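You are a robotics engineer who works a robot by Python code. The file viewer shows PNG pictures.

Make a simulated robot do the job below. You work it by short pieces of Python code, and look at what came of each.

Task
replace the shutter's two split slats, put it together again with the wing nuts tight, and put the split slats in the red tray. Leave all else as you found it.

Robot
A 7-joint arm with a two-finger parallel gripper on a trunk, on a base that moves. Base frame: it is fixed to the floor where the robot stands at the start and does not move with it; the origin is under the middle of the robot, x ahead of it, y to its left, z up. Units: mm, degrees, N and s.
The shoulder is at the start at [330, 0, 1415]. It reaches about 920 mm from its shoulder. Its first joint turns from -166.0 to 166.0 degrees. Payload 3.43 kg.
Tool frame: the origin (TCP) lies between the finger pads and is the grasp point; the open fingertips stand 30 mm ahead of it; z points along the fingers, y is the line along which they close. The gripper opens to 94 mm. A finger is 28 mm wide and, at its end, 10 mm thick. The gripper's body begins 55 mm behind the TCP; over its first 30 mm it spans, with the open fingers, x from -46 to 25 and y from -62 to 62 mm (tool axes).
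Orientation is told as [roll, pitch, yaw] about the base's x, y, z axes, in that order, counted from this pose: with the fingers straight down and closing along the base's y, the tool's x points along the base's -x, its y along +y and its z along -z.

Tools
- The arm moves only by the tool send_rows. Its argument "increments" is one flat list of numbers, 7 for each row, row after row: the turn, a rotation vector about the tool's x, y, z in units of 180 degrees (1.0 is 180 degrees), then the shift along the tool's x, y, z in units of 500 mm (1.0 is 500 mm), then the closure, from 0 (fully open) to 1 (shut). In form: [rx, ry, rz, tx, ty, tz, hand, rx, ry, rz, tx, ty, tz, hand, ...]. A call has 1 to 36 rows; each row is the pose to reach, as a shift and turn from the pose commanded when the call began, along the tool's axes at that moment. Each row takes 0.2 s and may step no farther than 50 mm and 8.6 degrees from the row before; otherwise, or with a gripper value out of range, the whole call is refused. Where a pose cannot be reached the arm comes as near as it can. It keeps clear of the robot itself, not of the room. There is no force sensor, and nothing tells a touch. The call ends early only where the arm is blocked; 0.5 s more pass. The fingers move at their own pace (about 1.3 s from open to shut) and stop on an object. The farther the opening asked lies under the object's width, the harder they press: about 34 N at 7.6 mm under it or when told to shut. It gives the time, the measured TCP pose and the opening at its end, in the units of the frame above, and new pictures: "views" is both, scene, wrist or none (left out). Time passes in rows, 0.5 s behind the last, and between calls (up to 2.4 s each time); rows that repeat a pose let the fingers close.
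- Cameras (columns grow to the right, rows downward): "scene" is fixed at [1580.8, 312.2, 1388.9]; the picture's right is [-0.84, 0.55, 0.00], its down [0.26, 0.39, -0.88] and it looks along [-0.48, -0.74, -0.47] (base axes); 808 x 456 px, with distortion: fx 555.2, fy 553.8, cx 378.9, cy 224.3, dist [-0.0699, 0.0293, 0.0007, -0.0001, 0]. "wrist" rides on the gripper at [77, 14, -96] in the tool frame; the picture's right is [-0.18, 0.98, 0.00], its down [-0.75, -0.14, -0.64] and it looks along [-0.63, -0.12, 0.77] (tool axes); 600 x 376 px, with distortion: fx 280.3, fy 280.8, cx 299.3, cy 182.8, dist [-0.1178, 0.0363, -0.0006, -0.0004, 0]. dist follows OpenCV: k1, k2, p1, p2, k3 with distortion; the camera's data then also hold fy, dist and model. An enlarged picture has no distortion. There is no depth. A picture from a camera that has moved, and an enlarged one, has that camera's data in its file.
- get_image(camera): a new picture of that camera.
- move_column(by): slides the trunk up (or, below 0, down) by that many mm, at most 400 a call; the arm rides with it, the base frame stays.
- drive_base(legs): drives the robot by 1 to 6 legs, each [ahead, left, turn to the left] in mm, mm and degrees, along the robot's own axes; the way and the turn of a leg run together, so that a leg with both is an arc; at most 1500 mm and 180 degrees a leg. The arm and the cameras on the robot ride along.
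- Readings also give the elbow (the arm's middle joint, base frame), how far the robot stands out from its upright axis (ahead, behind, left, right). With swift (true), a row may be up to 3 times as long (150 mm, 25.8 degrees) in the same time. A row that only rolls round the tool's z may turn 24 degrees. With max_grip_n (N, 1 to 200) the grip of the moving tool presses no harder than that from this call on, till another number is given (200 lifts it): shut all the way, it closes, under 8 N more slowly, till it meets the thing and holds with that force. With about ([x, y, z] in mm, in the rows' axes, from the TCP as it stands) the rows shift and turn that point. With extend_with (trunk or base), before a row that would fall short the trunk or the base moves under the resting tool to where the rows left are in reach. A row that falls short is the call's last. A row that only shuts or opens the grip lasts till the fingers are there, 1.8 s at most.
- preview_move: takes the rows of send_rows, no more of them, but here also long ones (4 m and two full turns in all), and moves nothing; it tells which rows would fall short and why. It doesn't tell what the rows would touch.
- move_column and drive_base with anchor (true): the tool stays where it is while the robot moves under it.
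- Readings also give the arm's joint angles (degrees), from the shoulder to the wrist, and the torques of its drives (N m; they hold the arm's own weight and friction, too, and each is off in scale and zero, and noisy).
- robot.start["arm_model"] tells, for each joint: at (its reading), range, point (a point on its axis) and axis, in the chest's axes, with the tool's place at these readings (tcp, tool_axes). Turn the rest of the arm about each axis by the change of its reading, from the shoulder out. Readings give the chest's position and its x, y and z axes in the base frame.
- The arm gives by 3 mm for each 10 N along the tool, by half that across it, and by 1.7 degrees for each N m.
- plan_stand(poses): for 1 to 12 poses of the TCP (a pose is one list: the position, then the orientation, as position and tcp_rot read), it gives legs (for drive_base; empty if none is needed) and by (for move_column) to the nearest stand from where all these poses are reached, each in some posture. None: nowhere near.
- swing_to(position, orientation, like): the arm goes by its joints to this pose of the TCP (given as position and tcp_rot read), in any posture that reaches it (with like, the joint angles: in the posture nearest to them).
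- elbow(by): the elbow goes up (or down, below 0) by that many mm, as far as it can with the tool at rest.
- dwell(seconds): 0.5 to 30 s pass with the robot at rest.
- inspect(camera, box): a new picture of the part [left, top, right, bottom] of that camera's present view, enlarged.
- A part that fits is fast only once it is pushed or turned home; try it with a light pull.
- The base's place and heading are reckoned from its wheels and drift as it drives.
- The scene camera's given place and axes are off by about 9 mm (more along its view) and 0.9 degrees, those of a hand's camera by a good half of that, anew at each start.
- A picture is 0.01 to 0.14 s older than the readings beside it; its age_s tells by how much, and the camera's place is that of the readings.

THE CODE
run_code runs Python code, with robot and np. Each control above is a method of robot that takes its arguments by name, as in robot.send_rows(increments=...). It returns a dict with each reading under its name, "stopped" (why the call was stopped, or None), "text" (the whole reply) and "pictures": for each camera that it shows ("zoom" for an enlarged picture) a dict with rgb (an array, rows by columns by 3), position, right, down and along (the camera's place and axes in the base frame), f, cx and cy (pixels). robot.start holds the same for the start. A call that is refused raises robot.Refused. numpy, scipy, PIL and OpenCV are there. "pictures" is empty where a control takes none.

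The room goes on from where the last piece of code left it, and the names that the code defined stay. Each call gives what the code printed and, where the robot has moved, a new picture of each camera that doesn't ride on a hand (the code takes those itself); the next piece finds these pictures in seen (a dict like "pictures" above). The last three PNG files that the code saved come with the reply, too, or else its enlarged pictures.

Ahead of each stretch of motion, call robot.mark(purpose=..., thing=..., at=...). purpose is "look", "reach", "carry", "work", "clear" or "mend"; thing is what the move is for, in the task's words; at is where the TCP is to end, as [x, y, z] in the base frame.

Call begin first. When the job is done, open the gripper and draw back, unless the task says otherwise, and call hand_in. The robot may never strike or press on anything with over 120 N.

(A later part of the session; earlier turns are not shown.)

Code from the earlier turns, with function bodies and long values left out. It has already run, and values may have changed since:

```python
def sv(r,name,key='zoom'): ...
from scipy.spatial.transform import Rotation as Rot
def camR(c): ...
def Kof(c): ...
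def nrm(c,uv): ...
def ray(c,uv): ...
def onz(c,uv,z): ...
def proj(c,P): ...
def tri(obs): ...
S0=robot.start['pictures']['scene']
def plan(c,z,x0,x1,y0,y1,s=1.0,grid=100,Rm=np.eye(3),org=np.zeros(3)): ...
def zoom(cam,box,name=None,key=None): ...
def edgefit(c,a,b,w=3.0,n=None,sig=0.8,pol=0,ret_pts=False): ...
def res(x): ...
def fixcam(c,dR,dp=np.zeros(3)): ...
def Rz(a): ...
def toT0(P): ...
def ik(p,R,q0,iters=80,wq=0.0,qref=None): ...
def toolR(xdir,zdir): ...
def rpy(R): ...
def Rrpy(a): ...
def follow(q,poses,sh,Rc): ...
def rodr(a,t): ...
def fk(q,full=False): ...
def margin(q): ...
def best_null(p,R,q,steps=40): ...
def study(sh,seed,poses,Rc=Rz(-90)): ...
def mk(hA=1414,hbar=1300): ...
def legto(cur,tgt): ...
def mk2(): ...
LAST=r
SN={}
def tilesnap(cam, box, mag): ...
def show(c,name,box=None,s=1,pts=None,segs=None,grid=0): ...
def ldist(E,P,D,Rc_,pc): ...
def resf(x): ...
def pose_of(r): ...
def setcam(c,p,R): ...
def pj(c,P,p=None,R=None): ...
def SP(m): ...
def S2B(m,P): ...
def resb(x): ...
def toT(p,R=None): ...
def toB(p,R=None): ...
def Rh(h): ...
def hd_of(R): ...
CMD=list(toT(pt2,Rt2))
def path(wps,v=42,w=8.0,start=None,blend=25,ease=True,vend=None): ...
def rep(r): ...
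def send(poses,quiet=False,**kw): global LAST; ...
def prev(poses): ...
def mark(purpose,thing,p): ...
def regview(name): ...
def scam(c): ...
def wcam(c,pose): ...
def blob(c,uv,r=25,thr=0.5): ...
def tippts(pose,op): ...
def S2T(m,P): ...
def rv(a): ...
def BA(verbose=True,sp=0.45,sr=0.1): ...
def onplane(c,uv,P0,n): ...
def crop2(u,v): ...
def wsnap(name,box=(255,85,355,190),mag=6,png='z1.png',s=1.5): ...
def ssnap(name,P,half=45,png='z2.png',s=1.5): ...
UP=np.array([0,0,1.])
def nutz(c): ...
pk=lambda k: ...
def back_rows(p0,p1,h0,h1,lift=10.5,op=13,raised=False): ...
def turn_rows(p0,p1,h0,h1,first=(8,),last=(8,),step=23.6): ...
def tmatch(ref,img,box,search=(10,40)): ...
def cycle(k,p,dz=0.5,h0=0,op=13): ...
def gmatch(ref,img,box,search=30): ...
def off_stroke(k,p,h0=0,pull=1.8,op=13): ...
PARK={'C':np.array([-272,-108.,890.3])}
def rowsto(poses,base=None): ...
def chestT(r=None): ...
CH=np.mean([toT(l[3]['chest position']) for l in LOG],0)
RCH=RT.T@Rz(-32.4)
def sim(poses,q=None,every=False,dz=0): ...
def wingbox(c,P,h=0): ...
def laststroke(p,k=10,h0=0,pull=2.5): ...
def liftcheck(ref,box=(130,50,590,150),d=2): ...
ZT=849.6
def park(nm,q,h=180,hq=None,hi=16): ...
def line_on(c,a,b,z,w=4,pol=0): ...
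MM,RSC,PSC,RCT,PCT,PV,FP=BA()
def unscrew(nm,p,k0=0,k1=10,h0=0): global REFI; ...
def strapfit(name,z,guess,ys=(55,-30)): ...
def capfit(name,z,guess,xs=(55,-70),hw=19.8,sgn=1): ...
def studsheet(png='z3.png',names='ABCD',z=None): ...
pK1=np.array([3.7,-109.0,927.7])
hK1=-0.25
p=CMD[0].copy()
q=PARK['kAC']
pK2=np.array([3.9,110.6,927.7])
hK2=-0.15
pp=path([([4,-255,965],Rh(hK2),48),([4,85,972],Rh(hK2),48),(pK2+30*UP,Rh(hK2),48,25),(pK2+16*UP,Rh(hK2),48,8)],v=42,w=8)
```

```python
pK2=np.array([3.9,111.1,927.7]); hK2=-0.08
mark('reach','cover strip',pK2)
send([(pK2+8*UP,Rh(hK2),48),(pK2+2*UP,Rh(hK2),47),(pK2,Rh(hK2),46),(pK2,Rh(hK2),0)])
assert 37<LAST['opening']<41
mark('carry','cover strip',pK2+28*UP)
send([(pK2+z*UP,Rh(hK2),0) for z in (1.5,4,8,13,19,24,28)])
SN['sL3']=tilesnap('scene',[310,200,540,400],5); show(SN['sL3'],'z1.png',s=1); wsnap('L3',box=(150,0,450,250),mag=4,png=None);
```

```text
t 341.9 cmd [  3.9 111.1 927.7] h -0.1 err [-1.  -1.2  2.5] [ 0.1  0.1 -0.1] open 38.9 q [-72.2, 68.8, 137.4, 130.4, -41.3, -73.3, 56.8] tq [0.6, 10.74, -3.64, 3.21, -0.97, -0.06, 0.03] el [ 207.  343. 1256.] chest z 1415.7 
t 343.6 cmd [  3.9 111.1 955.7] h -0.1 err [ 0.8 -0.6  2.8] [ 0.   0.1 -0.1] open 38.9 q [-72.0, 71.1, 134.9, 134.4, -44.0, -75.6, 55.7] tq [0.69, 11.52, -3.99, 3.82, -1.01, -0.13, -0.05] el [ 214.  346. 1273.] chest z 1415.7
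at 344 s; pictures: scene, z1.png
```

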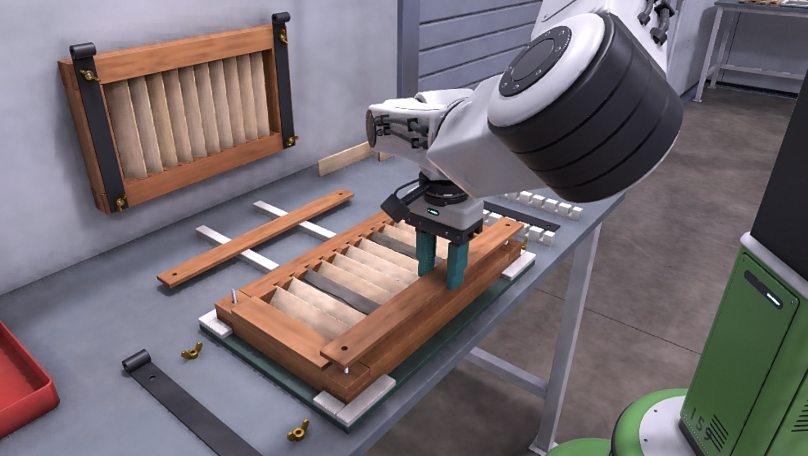

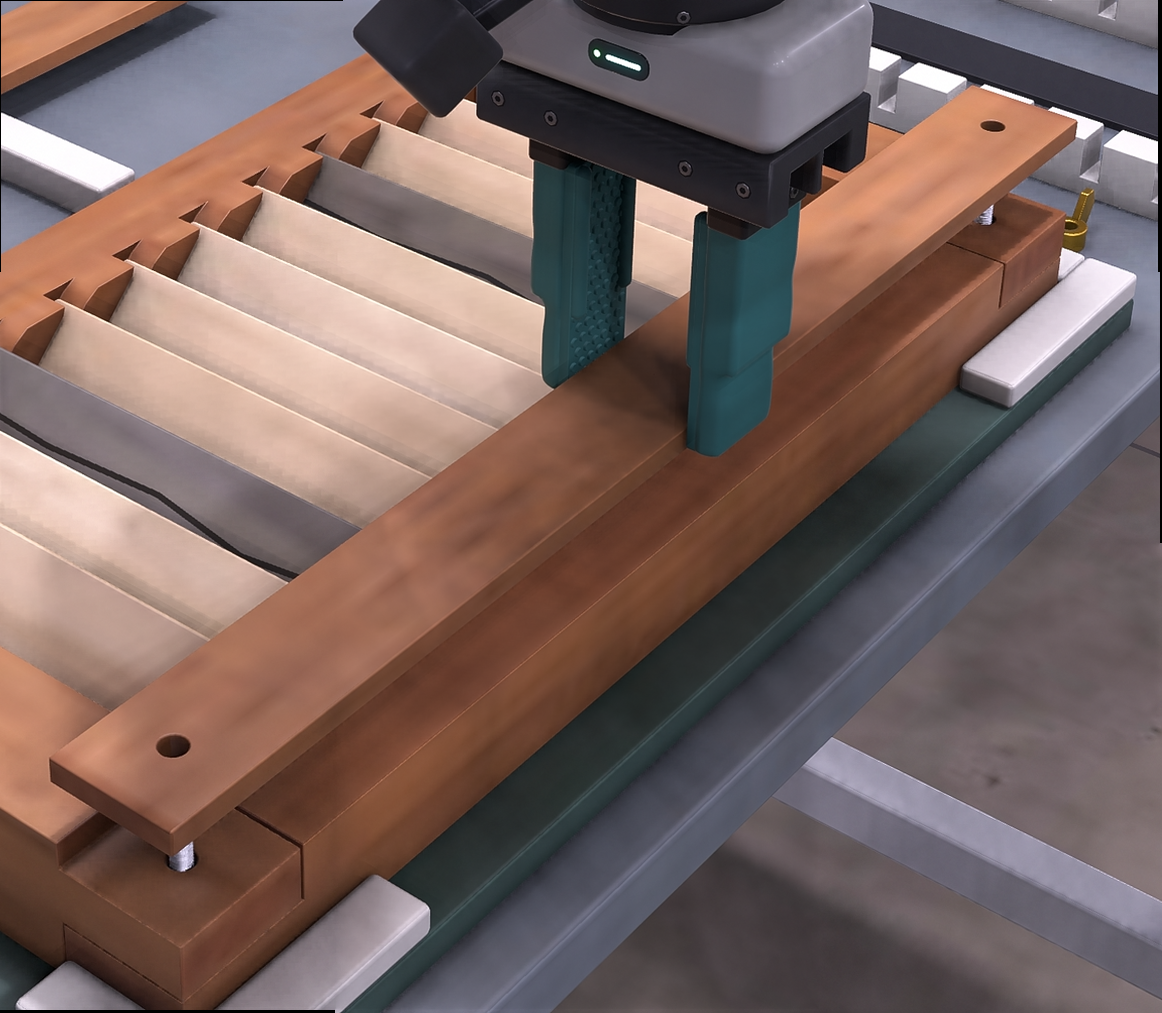

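```python
q=np.array([3.9,-207,895.0]); PARK['kBD']=q; p=CMD[0].copy()
pp=path([([p[0],p[1]-30,970],Rh(hK2),0,22),([q[0],-190,970],Rh(hK2),0,32),([q[0],q[1],940],Rh(hK2),0,25),(q+12*UP,Rh(hK2),0,22),(q,Rh(hK2),0,5)],blend=20)
mark('carry','cover strip',q); send(pp)
wsnap('L4',box=(150,0,450,250),mag=4,png=None)
mark('clear','cover strip',q+30*UP)
send([(q,Rh(hK2),48),(q+10*UP,Rh(hK2),48),(q+30*UP,Rh(hK2),48)])
wsnap('L5',box=(0,0,450,250),mag=4,png='z2.png',s=0.8); capfit('L5',870.4,q)
SN['sOpen']=tilesnap('scene',[205,190,530,410],6); show(SN['sOpen'],'z1.png',grid=100)
```

```text
t 347.3 cmd [   3.9 -207.   895. ] h -0.1 err [ 0.7 -0.5  2.5] [ 0.1  0.1 -0.1] open 38.9 q [-24.3, 54.8, 99.0, 80.1, -56.1, -77.1, 69.5] tq [-0.5, 14.32, -4.73, 2.11, -0.79, -0.04, 0.08] el [ 145.   74. 1199.] chest z 1415.5 
t 348.9 cmd [   3.9 -207.   925. ] h -0.1 err [ 2.  -0.8  2.1] [ 0.   0.1 -0.2] open 48.0 q [-24.9, 57.6, 98.7, 84.2, -58.2, -79.7, 67.4] tq [0.53, 15.31, -7.34, 1.45, -1.01, -0.1, 0.13] el [ 158.   74. 1212.] chest z 1414.8 
[[58.9, -226.76, 870.4], [-41.68, -226.71, 870.4]] 179.97 0.17
[[47.95, -186.87, 870.4], [-66.15, -186.92, 870.4]] -179.97 0.18
centre -206.8095739824322 width 39.845267725712546 heading 0.0012338528909587136
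at 349 s; pictures: scene, z2.png, z1.png
```

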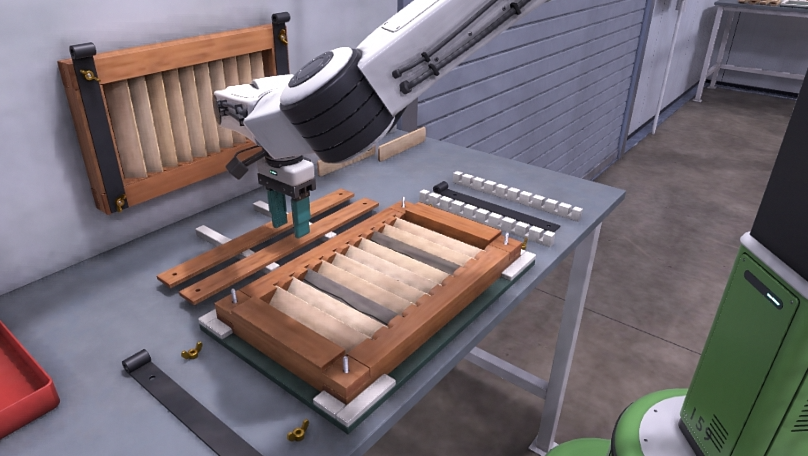

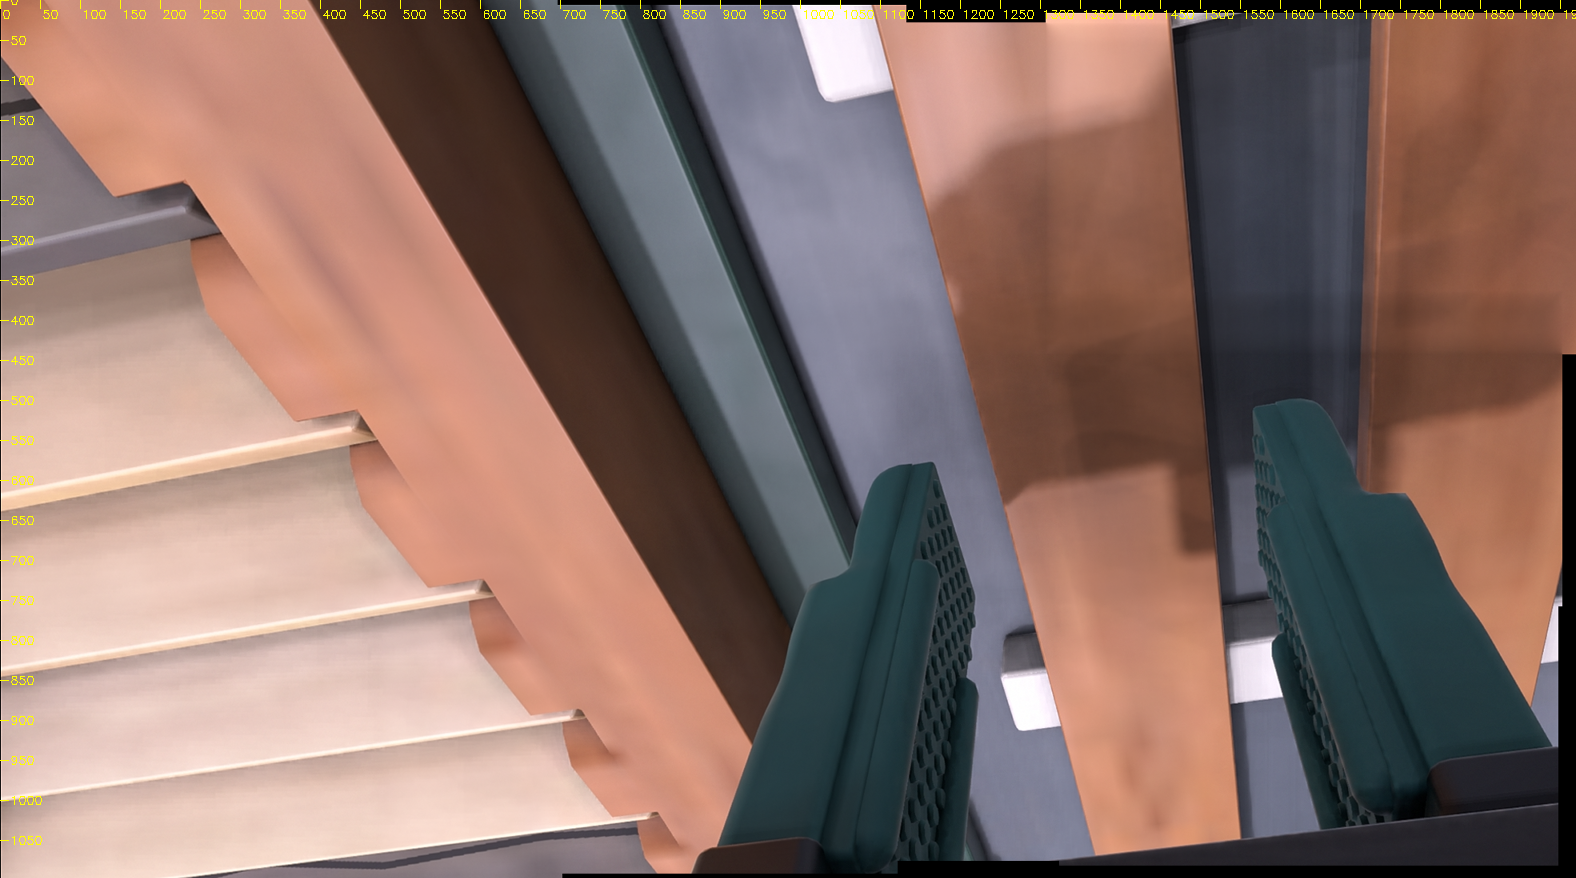

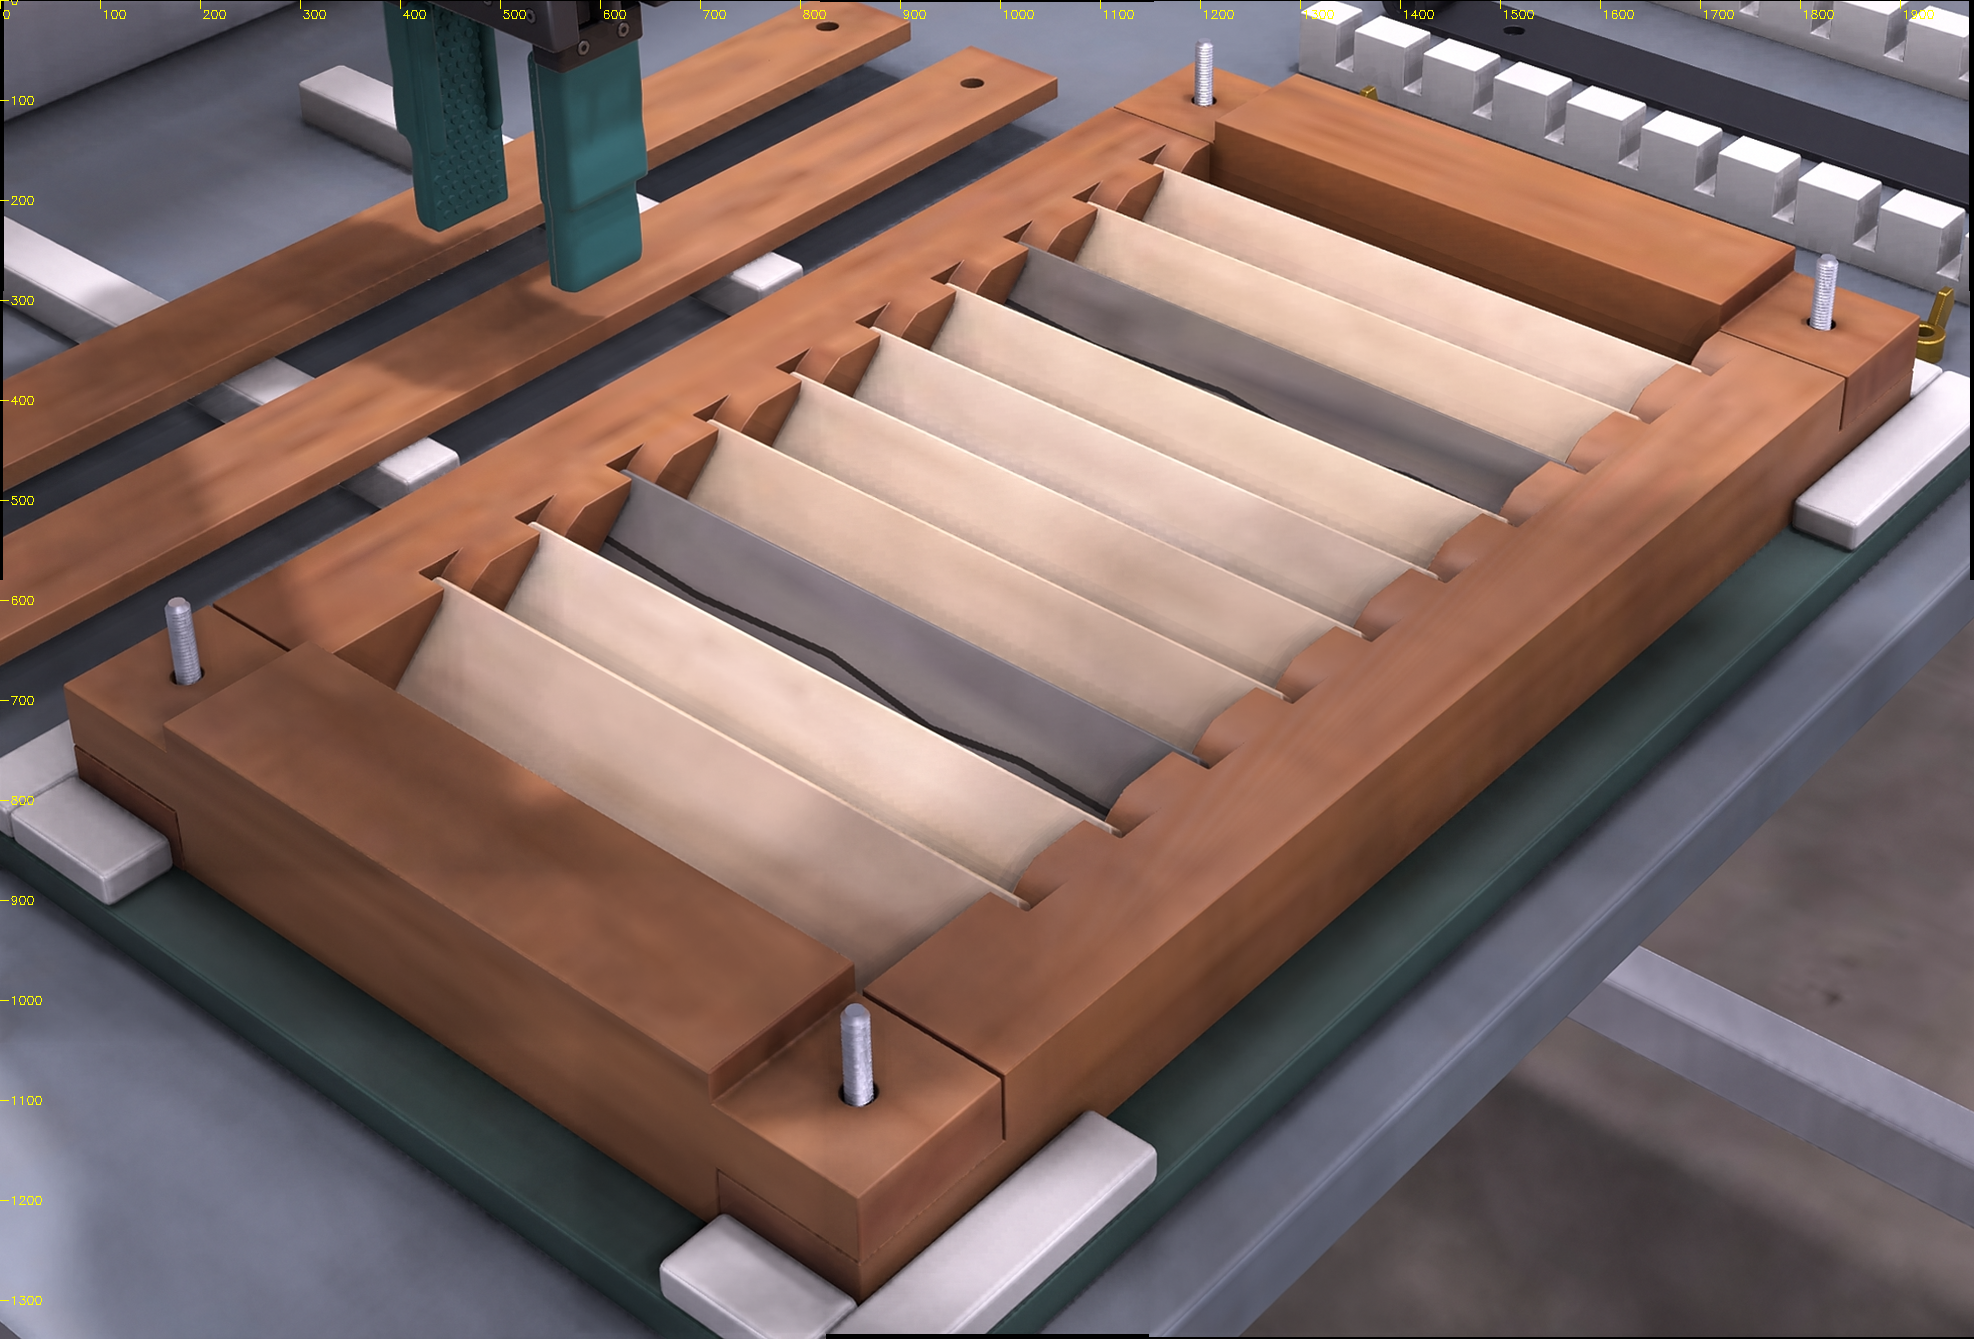

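```python
so=scam(SN['sOpen'])
for a,b in [((440,597),(401,683)),((537,540),(508,603)),((716,437),(690,494)),((799,386),(775,441)),((877,341),(856,391)),((952,295),(932,343))]:
    E,sd,m,n=edgefit(so,a,b,w=4,sig=1.0); uv=E[:,:2]*so['f']+[so['cx'],so['cy']]; P=onplane(so,uv,[0,-89.3,0],[0,1,0]); d=P[1]-P[0]
    print(P.round(1).tolist(),'tilt from vertical',round(np.degrees(np.arctan2(d[0],-d[2])),1),round(sd,2))
# spare slats
ssp=scam(SN['s2sp']); show(ssp,'z1.png',s=2,grid=50)
show(SN['w2'],'z2.png',box=(0,150,850,680),s=2,grid=50)
show(SN['L5'],'z3.png',box=(100,180,700,760),s=2,grid=50)
```

```text
[[140.2, -89.3, 892.8], [156.0, -89.3, 877.1]] tilt from vertical 45.2 0.14
[[108.1, -89.3, 893.0], [119.9, -89.3, 881.3]] tilt from vertical 45.1 0.11
[[43.3, -89.3, 893.0], [55.1, -89.3, 881.3]] tilt from vertical 45.1 1.39
[[11.4, -89.3, 894.0], [22.5, -89.3, 881.9]] tilt from vertical 42.7 1.32
[[-19.8, -89.3, 893.0], [-9.6, -89.3, 882.9]] tilt from vertical 45.2 0.22
[[-52.4, -89.3, 894.2], [-42.2, -89.3, 883.2]] tilt from vertical 42.8 0.52
at 349 s; pictures: z1.png, z2.png, z3.png
```

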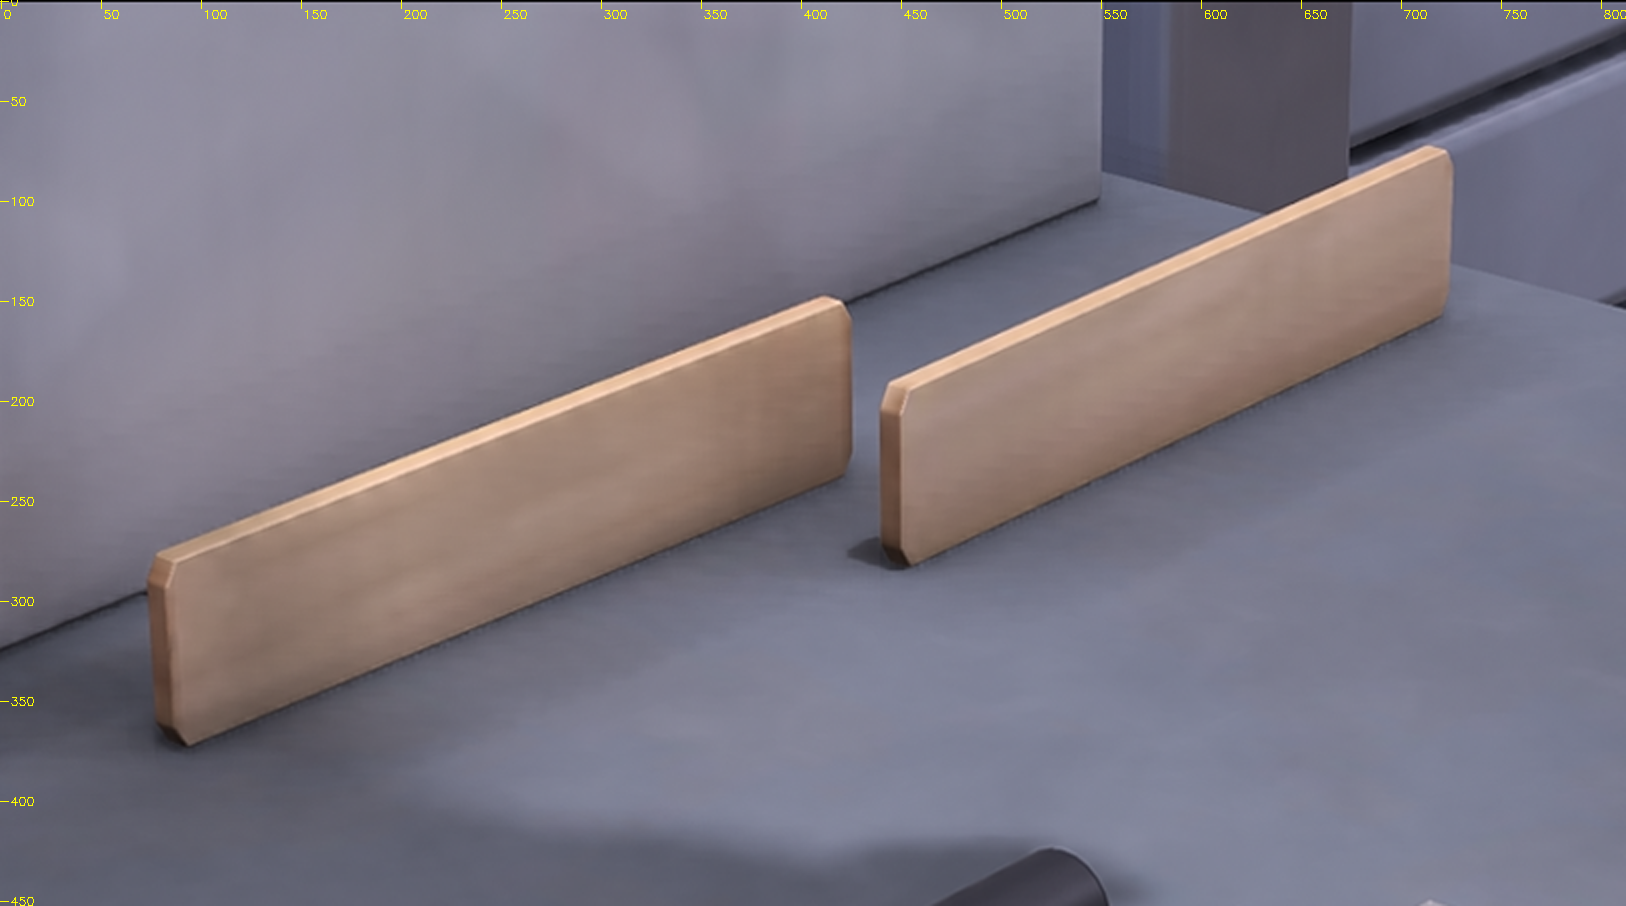

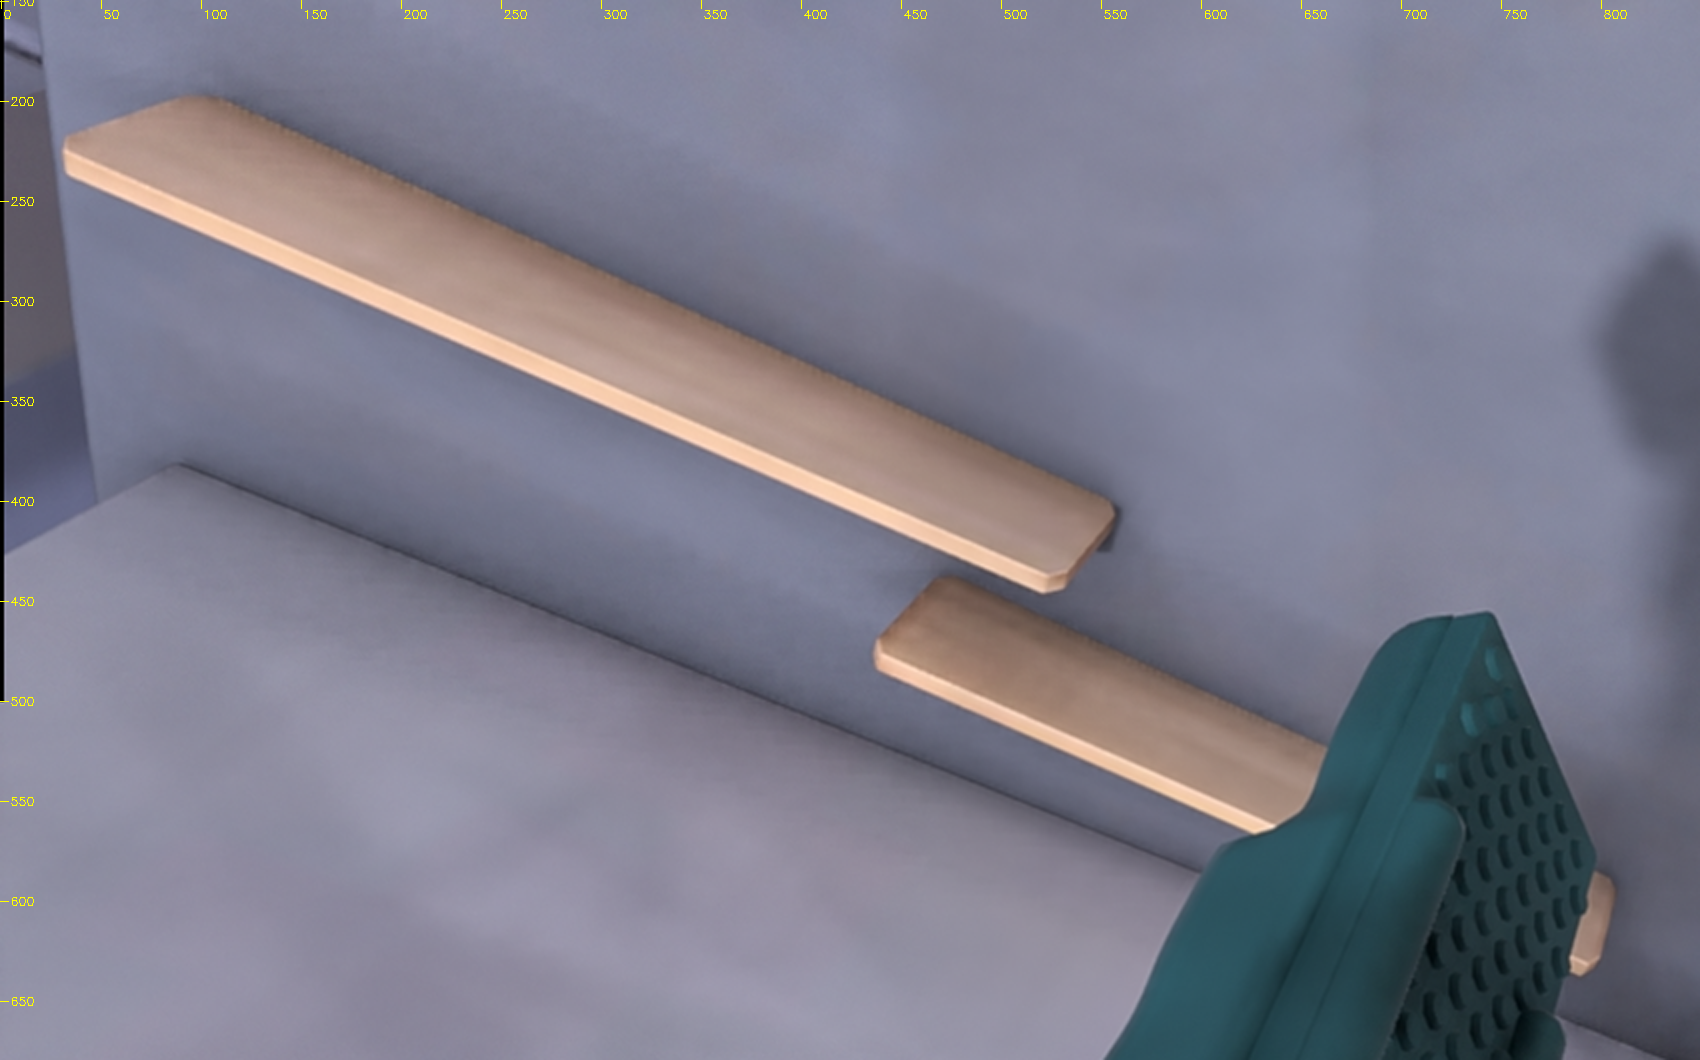

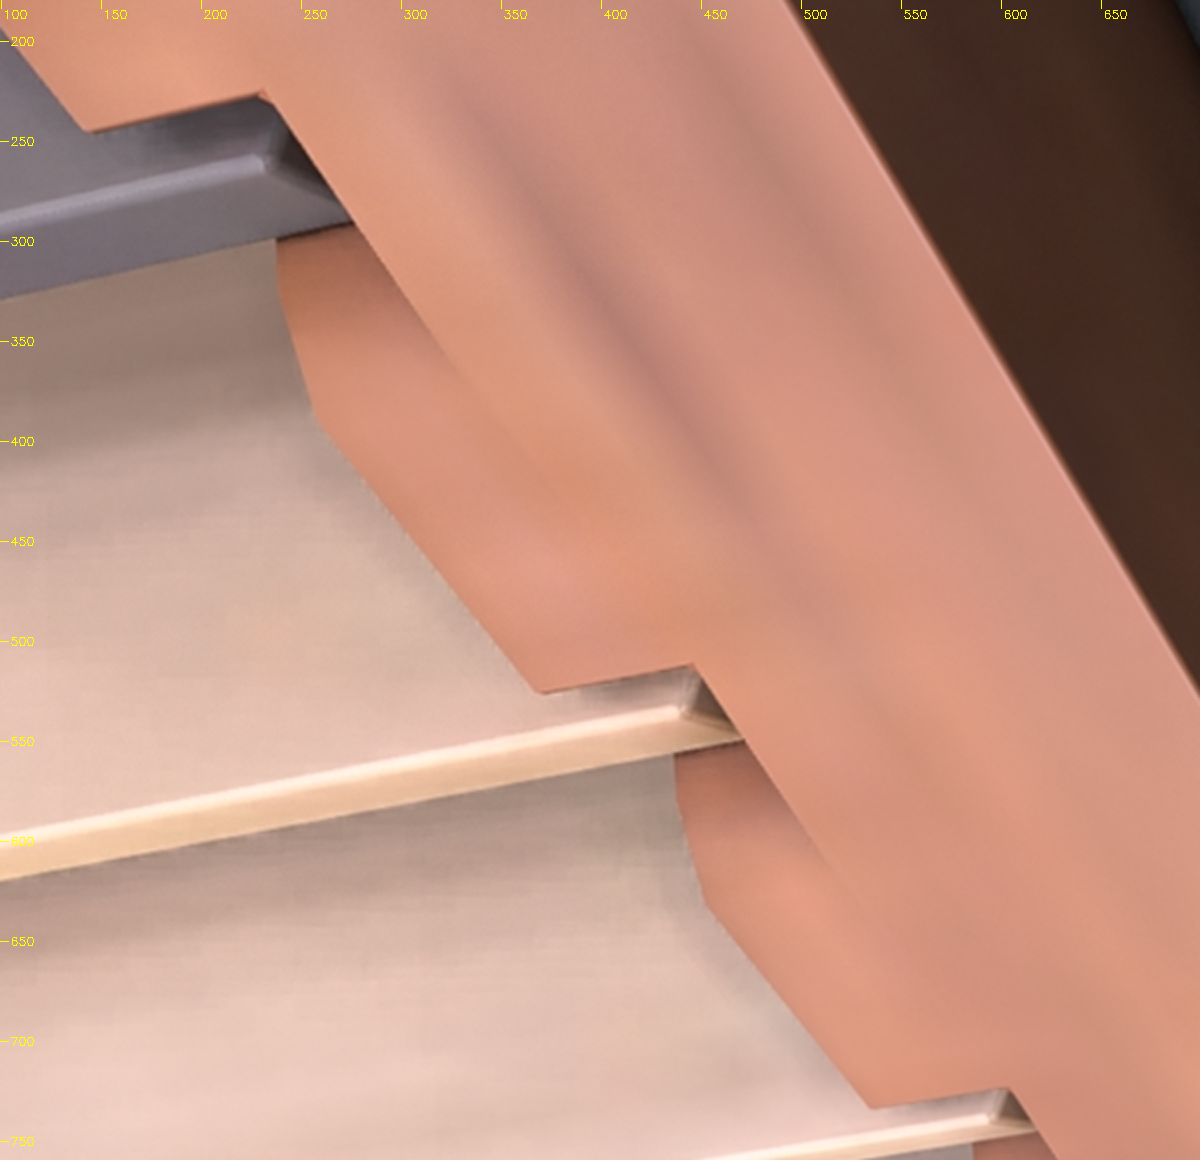

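```python
c2=wcam(SN['w2'],PV['w2'])
for n,a,b in [('sp2 top+x',(454,192),(523,437)),('sp2 top-x',(723,75),(33,224)),('sp2 bot+x',(456,283),(552,399)),('sp2 bot-x',(721,158),(108,198)),('sp2 topback+x',(445,189),(521,446)),('sp2 end+x',(451,206),(533,436)),
              ('sp1 top+x',(87,280),(790,628)),('sp1 top-x',(420,149),(438,475)),('sp1 bot-x',(422,236),(478,439)),('sp1 bot+x',(95,372),(803,590)),('wall corner',(548,99),(88,381))]:
    print(n,tri([(ssp,a),(c2,b)]))
s0=setcam(S0,PSC,RSC)
tr=zoom('scene',[0,310,130,440]); tr=scam(tr); show(tr,'z1.png',s=1.5,grid=50)
show(SN['w2'],'z2.png',box=(1700,700,1990,925),s=3,grid=50)
print(onz(s0,[(0,295),(200,213)],ZT))
```

```text
sp2 top+x (array([-428.917, -361.724,  889.271]), [0.64, 0.64])
sp2 top-x (array([-618.792, -363.409,  889.484]), [0.29, 0.29])
sp2 bot+x (array([-430.775, -362.937,  848.661]), [0.18, 0.18])
sp2 bot-x (array([-619.994, -364.235,  849.957]), [0.13, 0.13])
sp2 topback+x (array([-428.684, -366.666,  889.646]), [0.35, 0.35])
sp2 end+x (array([-426.252, -361.834,  884.325]), [0.0, 0.0])
sp1 top+x (array([-270.568, -414.202,  886.205]), [1.36, 1.36])
sp1 top-x (array([-460.57 , -406.694,  888.573]), [0.9, 0.9])
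sp1 bot-x (array([-458.536, -405.345,  850.858]), [0.07, 0.07])
sp1 bot+x (array([-269.424, -413.211,  849.314]), [0.21, 0.21])
wall corner (array([-633.402, -474.454,  850.187]), [0.56, 0.56])
[[ 408.424 -479.943  849.6  ]
 [  23.137 -472.882  849.6  ]]
at 349 s; pictures: z1.png, z2.png
```

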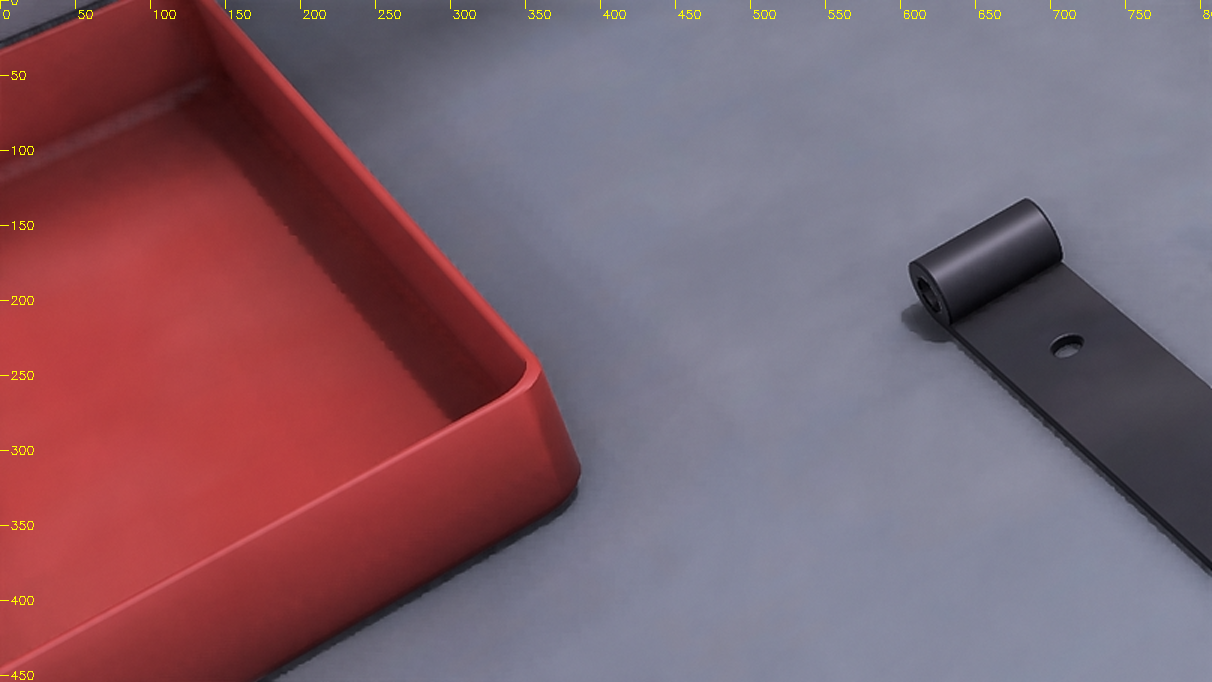

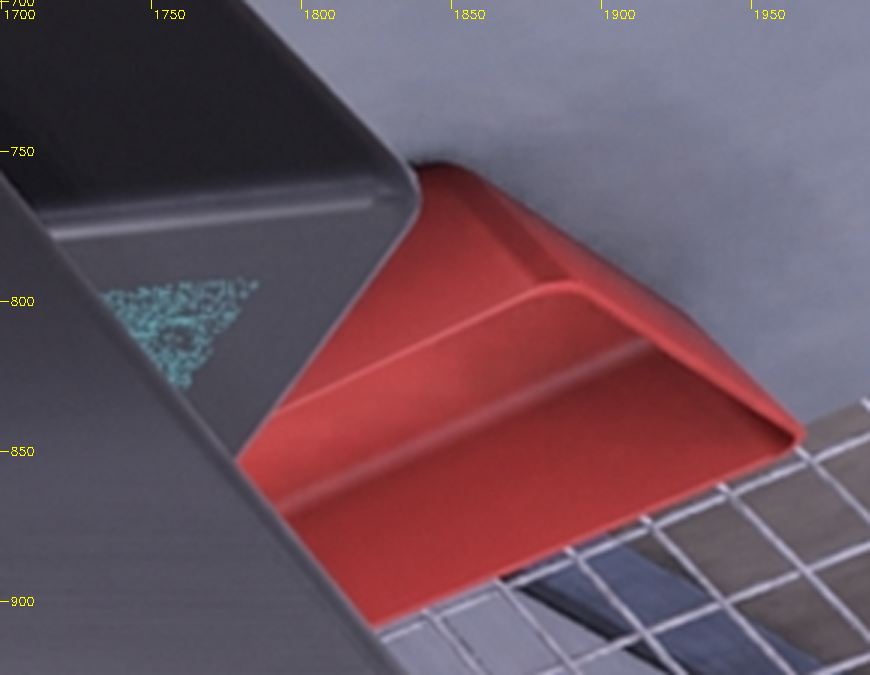

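```python
Pt,e=tri([(tr,(357,249)),(c2,(1886,795))]); print('tray near corner top',Pt,e)
print('bottom',onz(tr,[(386,320),(378,333),(178,453)],ZT))
zr=Pt[2]; print('rim',onz(tr,[(357,240),(150,8),(340,262),(5,445)],zr),onz(c2,[(1966,845),(1830,908)],zr))
tr2=scam(zoom('scene',[0,290,70,360])); show(tr2,'z1.png',s=1,grid=50)
a45=np.radians(45); DS=np.array([np.sin(a45),0,-np.cos(a45)]); NS=np.array([np.cos(a45),0,np.sin(a45)])
def Rsl(sgn=1,a=45,yaw=0): 
    a=np.radians(a); return Rz(yaw)@toolR([0,sgn,0],[np.sin(a),0,-np.cos(a)])
def slat_top(i):  # middle of the top face
    xu=1033.0-32.0*(10-i)-896.2; return np.array([xu,0.5,896.2])-2.5*NS
for i in (3,8): print(slat_top(i))
for sgn in (1,-1):
    g=slat_top(8)-(30-17)*DS
    wp=[([4,-195,975],Rh(0),30),(g-70*DS+[0,-20,10],Rsl(sgn,40),14),(g-30*DS,Rsl(sgn),14),(g,Rsl(sgn),14),(g-55*DS,Rsl(sgn),14),([100,-30,1010],Rsl(sgn),14),([430,-230,990],Rsl(sgn,50),14),([500,-270,900],Rsl(sgn,55),14)]
    st=list(CMD); qq=None; print('sgn',sgn)
    for w in wp:
        pp=path([w],start=st); o=sim(pp,q=qq); qq=o[-1][0]; st=pp[-1]; print(np.round(w[0]),qq.round(0),all(x[1] for x in o),o[-1][2].round(0))
```

```text
tray near corner top [ 445.174 -159.177  887.734] [0.12, 0.12]
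bottom [[ 444.375 -162.636  849.6  ]
 [ 448.951 -158.42   849.6  ]
 [ 515.623 -155.757  849.6  ]]
rim [[ 443.304 -164.026  887.734]
 [ 442.191 -374.864  887.734]
 [ 451.736 -157.392  887.734]
 [ 553.186 -156.344  887.734]] [[ 563.738 -158.039  887.734]
 [ 572.464 -257.139  887.734]]
[-88.968   0.5   894.432]
[ 71.032   0.5   894.432]
sgn 1
[   4 -195  975] [-28.  61.  97.  92. -60. -85.  64.] True [ 177.   83. 1230.]
[ 12. -20. 963.] [ -27.   63.  124.  121.  -31. -115.  -62.] True [ 178.   88. 1227.]
[ 41.   0. 925.] [ -29.   62.  131.  116.  -25. -112.  -63.] True [ 178.   99. 1220.]
[ 62.   0. 904.] [ -30.   63.  133.  113.  -24. -108.  -62.] True [ 183.  107. 1222.]
[ 23.   0. 943.] [ -25.   64.  130.  119.  -29. -115.  -68.] True [ 172.   76. 1228.]
[ 100  -30 1010] [ -31.   77.  124.  123.  -36. -109.  -59.] True [ 221.   99. 1310.]
[ 430 -230  990] [-20.  76. 113.  42. -40. -60. -10.] True [ 185.   31. 1310.]
[ 500 -270  900] [ -0.  56. -41.  19.  97. -31.  15.] False [ 124.    9. 1229.]
sgn -1
[   4 -195  975] [-28.  61.  97.  92. -60. -85.  64.] True [ 177.   83. 1230.]
[ 12. -20. 963.] [ -12.   77.  133.  118.  -47. -101.   99.] True [ 158.   -3. 1304.]
[ 41.   0. 925.] [ -12.   73.  140.  113.  -42. -101.   98.] True [ 154.    5. 1281.]
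[ 62.   0. 904.] [-13.  73. 142. 110. -39. -97.  99.] True [ 159.   14. 1278.]
[ 23.   0. 943.] [ -10.   73.  137.  116.  -44. -104.   96.] True [ 148.   -2. 1282.]
[ 100  -30 1010] [-18.  88. 135. 121. -48. -97. 106.] True [ 197.   24. 1377.]
[ 430 -230  990] [-15.  81. 130.  40. -56. -55. 165.] True [ 177.    9. 1331.]
[ 500 -270  900] [-10.  61.  77.  17.  -2. -46. 172.] False [ 125.   -1. 1244.]
at 349 s; pictures: z1.png
```

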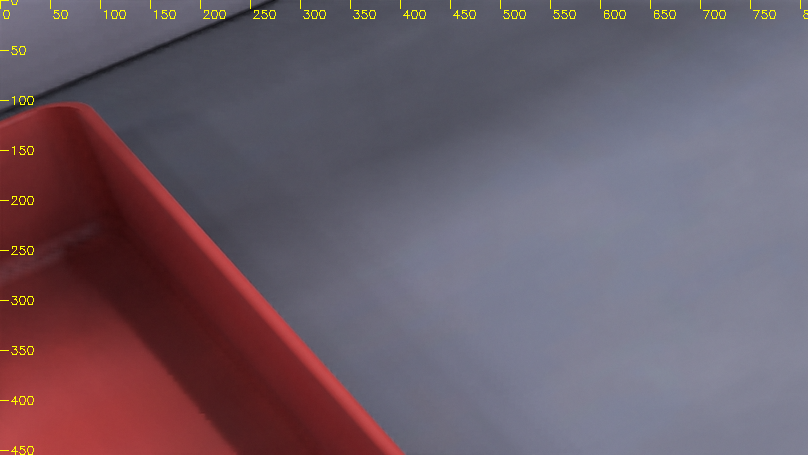

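```python
print(onz(tr2,[(75,103),(100,115),(5,123)],887.7))
def Rsp(h,tilt):  # over a standing spare, leaning toward the robot
    t=np.radians(tilt); return Rz(h)@toolR([1,0,0],[0,-np.sin(t),-np.cos(t)])
def Rsp2(h,tilt,sgn): 
    t=np.radians(tilt); return Rz(h)@toolR([sgn,0,0],[0,-np.sin(t),-np.cos(t)])
def runsim(wp,dz,st=None,qq=None,verbose=True):
    st=st or list(CMD); 
    for w in wp:
        pp=path([w],start=st); o=sim(pp,q=qq,dz=dz); qq=o[-1][0]; st=pp[-1]
        if verbose: print('  ',np.round(w[0]),qq.round(0),all(x[1] for x in o),o[-1][2].round(0),'minmargin',min(margin(x[0]).min() for x in o).round(0))
    return st,qq
for dz in (-150,):
  for sgn in (1,-1):
    print('dz',dz,'sgn',sgn)
    st=[CMD[0]+UP*0,CMD[1],CMD[2]]; q0,ok=ik(RCH.T@(CMD[0]-CH-UP*dz),RCH.T@CMD[1],LAST['joint angles'])
    g8=slat_top(8)-13*DS+[0,45,0]; g3=slat_top(3)-13*DS+[0,45,0]
    tray=[([250,-150,1010],Rsl(sgn,45,-6),14),([450,-225,990],Rsl(sgn,45,-10),14),([505,-236,895],Rsl(sgn,45,-10),14),([450,-225,990],Rsl(sgn,45,-10),14),([250,-150,1010],Rsl(sgn,45,-6),14)]
    wp=[([4,-195,975],Rh(0),30),(g8-60*DS,Rsl(sgn),14),(g8,Rsl(sgn),14),(g8-60*DS,Rsl(sgn),14)]+tray+[(g3-60*DS,Rsl(sgn),14),(g3,Rsl(sgn),14),(g3-60*DS,Rsl(sgn),14)]
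    runsim(wp,dz,st,q0)
```

```text
[[ 443.954 -398.954  887.7  ]
 [ 441.875 -389.321  887.7  ]
 [ 456.912 -402.838  887.7  ]]
dz -150 sgn 1
   [   4 -195  975] [-27.  71.  86. 103. -73. -98.  58.] True [ 203.   67. 1149.] minmargin 17.0
   [ 19.  46. 946.] [ -13.   87.  128.  141.  -59. -115.  -93.] True [ 175.   -4. 1221.] minmargin 0.0
   [ 62.  46. 904.] [ -18.   88.  136.  137.  -50. -107.  -87.] True [ 197.   24. 1227.] minmargin 2.0
   [ 19.  46. 946.] [ -13.   87.  128.  141.  -59. -115.  -93.] True [ 175.   -3. 1221.] minmargin 0.0
   [ 250 -150 1010] [-30. 110. 122. 106. -60. -77. -37.] True [ 216.   89. 1373.] minmargin 3.0
   [ 450 -225  990] [-29.  98. 123.  61. -65. -54.   1.] True [ 227.   77. 1298.] minmargin 14.0
   [ 505 -236  895] [-20.  81. 120.  28. -67. -43.  19.] True [ 196.   33. 1191.] minmargin 24.0
   [ 450 -225  990] [-28.  98. 123.  61. -65. -54.   1.] True [ 226.   77. 1299.] minmargin 23.0
   [ 250 -150 1010] [-29. 111. 123. 106. -61. -76. -37.] True [ 214.   87. 1377.] minmargin 13.0
   [-141.   46.  946.] [  21.   79.  121.  130.  -81. -115. -117.] True [ -11. -118. 1177.] minmargin 0.0
   [-98.  46. 904.] [  15.   79.  129.  129.  -72. -110. -113.] True [  26. -103. 1172.] minmargin 1.0
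   [-141.   46.  946.] [  21.   79.  121.  130.  -81. -115. -117.] True [ -11. -118. 1177.] minmargin 0.0
dz -150 sgn -1
   [   4 -195  975] [-27.  71.  86. 103. -73. -98.  58.] True [ 203.   67. 1149.] minmargin 17.0
   [ 19.  46. 946.] [ -13.   87.  128.  141.  -59. -115.   87.] True [ 176.   -3. 1221.] minmargin 0.0
   [ 62.  46. 904.] [ -18.   88.  136.  137.  -50. -107.   93.] True [ 197.   24. 1227.] minmargin 2.0
   [ 19.  46. 946.] [ -13.   87.  128.  141.  -59. -115.   87.] True [ 176.   -3. 1221.] minmargin 0.0
   [ 250 -150 1010] [-30. 110. 122. 106. -60. -77. 143.] True [ 216.   89. 1373.] minmargin 3.0
   [ 450 -225  990] [-19. 107. 147.  62. -79. -42. 172.] False [ 198.   37. 1341.] minmargin 0.0
   [ 505 -236  895] [-17.  90. 147.  41. -72. -35. 172.] False [ 196.   22. 1233.] minmargin 0.0
   [ 450 -225  990] [-19. 107. 147.  62. -79. -42. 172.] False [ 198.   37. 1341.] minmargin 0.0
   [ 250 -150 1010] [-14. 123. 145. 105. -70. -59. 134.] True [ 149.   30. 1440.] minmargin 0.0
   [-141.   46.  946.] [ 31.  93. 131. 130. -88. -96.  60.] True [ -69. -140. 1259.] minmargin 1.0
   [-98.  46. 904.] [ 27.  90. 138. 129. -79. -93.  62.] True [ -40. -134. 1238.] minmargin 9.0
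   [-141.   46.  946.] [ 31.  93. 131. 130. -88. -96.  60.] True [ -69. -140. 1259.] minmargin 11.0
at 349 s; pictures: none, as the robot has not moved
```

```python
sw_=scam(zoom('scene',[235,110,315,165])); show(sw_,'z1.png',s=1,grid=50); show(SN['w2'],'z2.png',box=(780,700,1020,850),s=4,grid=20)
dz=-130
st=[CMD[0]+UP*0,CMD[1],CMD[2]]; q0,ok=ik(RCH.T@(CMD[0]-CH-UP*dz),RCH.T@CMD[1],LAST['joint angles'])
def spgrip(ctr,h,tilt,off=45,depth=17):
    R=Rsp(h,tilt); return np.array([ctr[0],ctr[1],ZT])+R[:,0]*off-R[:,2]*(40-depth+30),R
g2,R2=spgrip((-524,-365),0.5,14); g1,R1=spgrip((-365,-412.5),-2.3,14)
g8=slat_top(8)-13*DS+[0,45,0]; g3=slat_top(3)-13*DS+[0,45,0]
tray=[([250,-150,1010],Rsl(1,45,-6),14),([450,-225,990],Rsl(1,45,-10),14),([505,-236,895],Rsl(1,45,-10),14),([450,-225,990],Rsl(1,45,-10),14),([250,-150,1010],Rsl(1,45,-6),14)]
mid=Rot.from_matrix([R2,Rsl(1)]).mean().as_matrix()
wp=[([4,-195,975],Rh(0),30),(g8-60*DS,Rsl(1),14),(g8,Rsl(1),14),(g8-60*DS,Rsl(1),14)]+tray+[(g3-60*DS,Rsl(1),14),(g3,Rsl(1),14),(g3-60*DS,Rsl(1),14)]+tray
wp+=[([-100,-230,1010],mid,30),(g2+70*UP+[30,30,0],R2,30),(g2,R2,30),(g2+70*UP+[30,30,0],R2,30),(g3-75*DS,Rsl(1),14),(g3,Rsl(1),14),(g3-60*DS,Rsl(1),14),(g1+70*UP+[0,30,0],R1,30),(g1,R1,30),(g1+70*UP+[0,30,0],R1,30),(g8-75*DS,Rsl(1),14),(g8,Rsl(1),14)]
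runsim(wp,dz,st,q0);
```

```text
[   4 -195  975] [-27.  70.  88. 102. -71. -96.  58.] True [ 201.   70. 1159.] minmargin 19.0
   [ 19.  46. 946.] [ -14.   84.  130.  139.  -56. -115.  -92.] True [ 175.    0. 1223.] minmargin 0.0
   [ 62.  46. 904.] [ -18.   86.  138.  134.  -47. -107.  -87.] True [ 195.   26. 1230.] minmargin 2.0
   [ 19.  46. 946.] [ -14.   84.  130.  139.  -56. -115.  -92.] True [ 175.    0. 1223.] minmargin 0.0
   [ 250 -150 1010] [-29. 108. 124. 105. -58. -77. -38.] True [ 217.   82. 1380.] minmargin 3.0
   [ 450 -225  990] [-28.  97. 124.  59. -64. -53.   0.] True [ 225.   72. 1306.] minmargin 16.0
   [ 505 -236  895] [-18.  78. 120.  22. -68. -41.  21.] True [ 184.   24. 1192.] minmargin 20.0
   [ 450 -225  990] [-27.  97. 125.  59. -64. -53.   0.] True [ 225.   71. 1307.] minmargin 22.0
   [ 250 -150 1010] [-28. 109. 125. 105. -59. -76. -39.] True [ 214.   79. 1385.] minmargin 15.0
   [-141.   46.  946.] [  20.   77.  123.  128.  -78. -115. -116.] True [ -10. -113. 1182.] minmargin 0.0
   [-98.  46. 904.] [  15.   77.  131.  127.  -69. -110. -112.] True [  25.  -99. 1177.] minmargin 1.0
   [-141.   46.  946.] [  20.   77.  123.  128.  -78. -115. -116.] True [ -10. -113. 1182.] minmargin 0.0
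   [ 250 -150 1010] [-25. 112. 130. 104. -62. -71. -42.] True [ 201.   64. 1403.] minmargin 1.0
   [ 450 -225  990] [-25.  99. 131.  59. -69. -50.  -1.] True [ 219.   61. 1319.] minmargin 12.0
   [ 505 -236  895] [-17.  79. 126.  22. -74. -39.  21.] True [ 183.   21. 1194.] minmargin 16.0
   [ 450 -225  990] [-25.  99. 131.  59. -69. -49.  -2.] True [ 218.   60. 1320.] minmargin 15.0
   [ 250 -150 1010] [-24. 113. 131. 104. -62. -70. -42.] True [ 197.   61. 1407.] minmargin 11.0
   [-100 -230 1010] [  7. 108. 119. 108. -74. -76. -30.] True [  65.  -83. 1383.] minmargin 11.0
   [-449. -322.  971.] [ 45.  90. 109.  59. -86. -67.  25.] True [-165. -138. 1270.] minmargin 17.0
   [-479. -352.  901.] [ 55.  80. 108.  35. -87. -63.  37.] True [-231. -115. 1210.] minmargin 33.0
   [-449. -322.  971.] [ 45.  90. 109.  59. -86. -67.  25.] True [-165. -138. 1270.] minmargin 34.0
   [-151.   46.  957.] [  32.   90.  130.  128.  -87.  -98. -120.] True [ -73. -139. 1261.] minmargin 17.0
   [-98.  46. 904.] [  26.   87.  139.  126.  -77.  -94. -117.] True [ -36. -131. 1237.] minmargin 8.0
   [-141.   46.  946.] [  30.   89.  131.  128.  -85.  -98. -119.] True [ -65. -138. 1255.] minmargin 10.0
   [-320. -371.  971.] [ 30.  92. 113.  64. -91. -62.  39.] True [ -67. -139. 1284.] minmargin 17.0
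   [-320. -401.  901.] [ 35.  83. 113.  48. -91. -58.  47.] True [-100. -137. 1227.] minmargin 34.0
   [-320. -371.  971.] [ 30.  92. 113.  64. -91. -62.  39.] True [ -67. -139. 1284.] minmargin 32.0
   [  9.  46. 957.] [   5.   98.  141.  139.  -67.  -96. -107.] True [  92.  -81. 1306.] minmargin 6.0
   [ 62.  46. 904.] [ -4.  93. 147. 133. -55. -94. -99.] True [ 142.  -42. 1276.] minmargin 0.0
at 349 s; pictures: z1.png, z2.png
```

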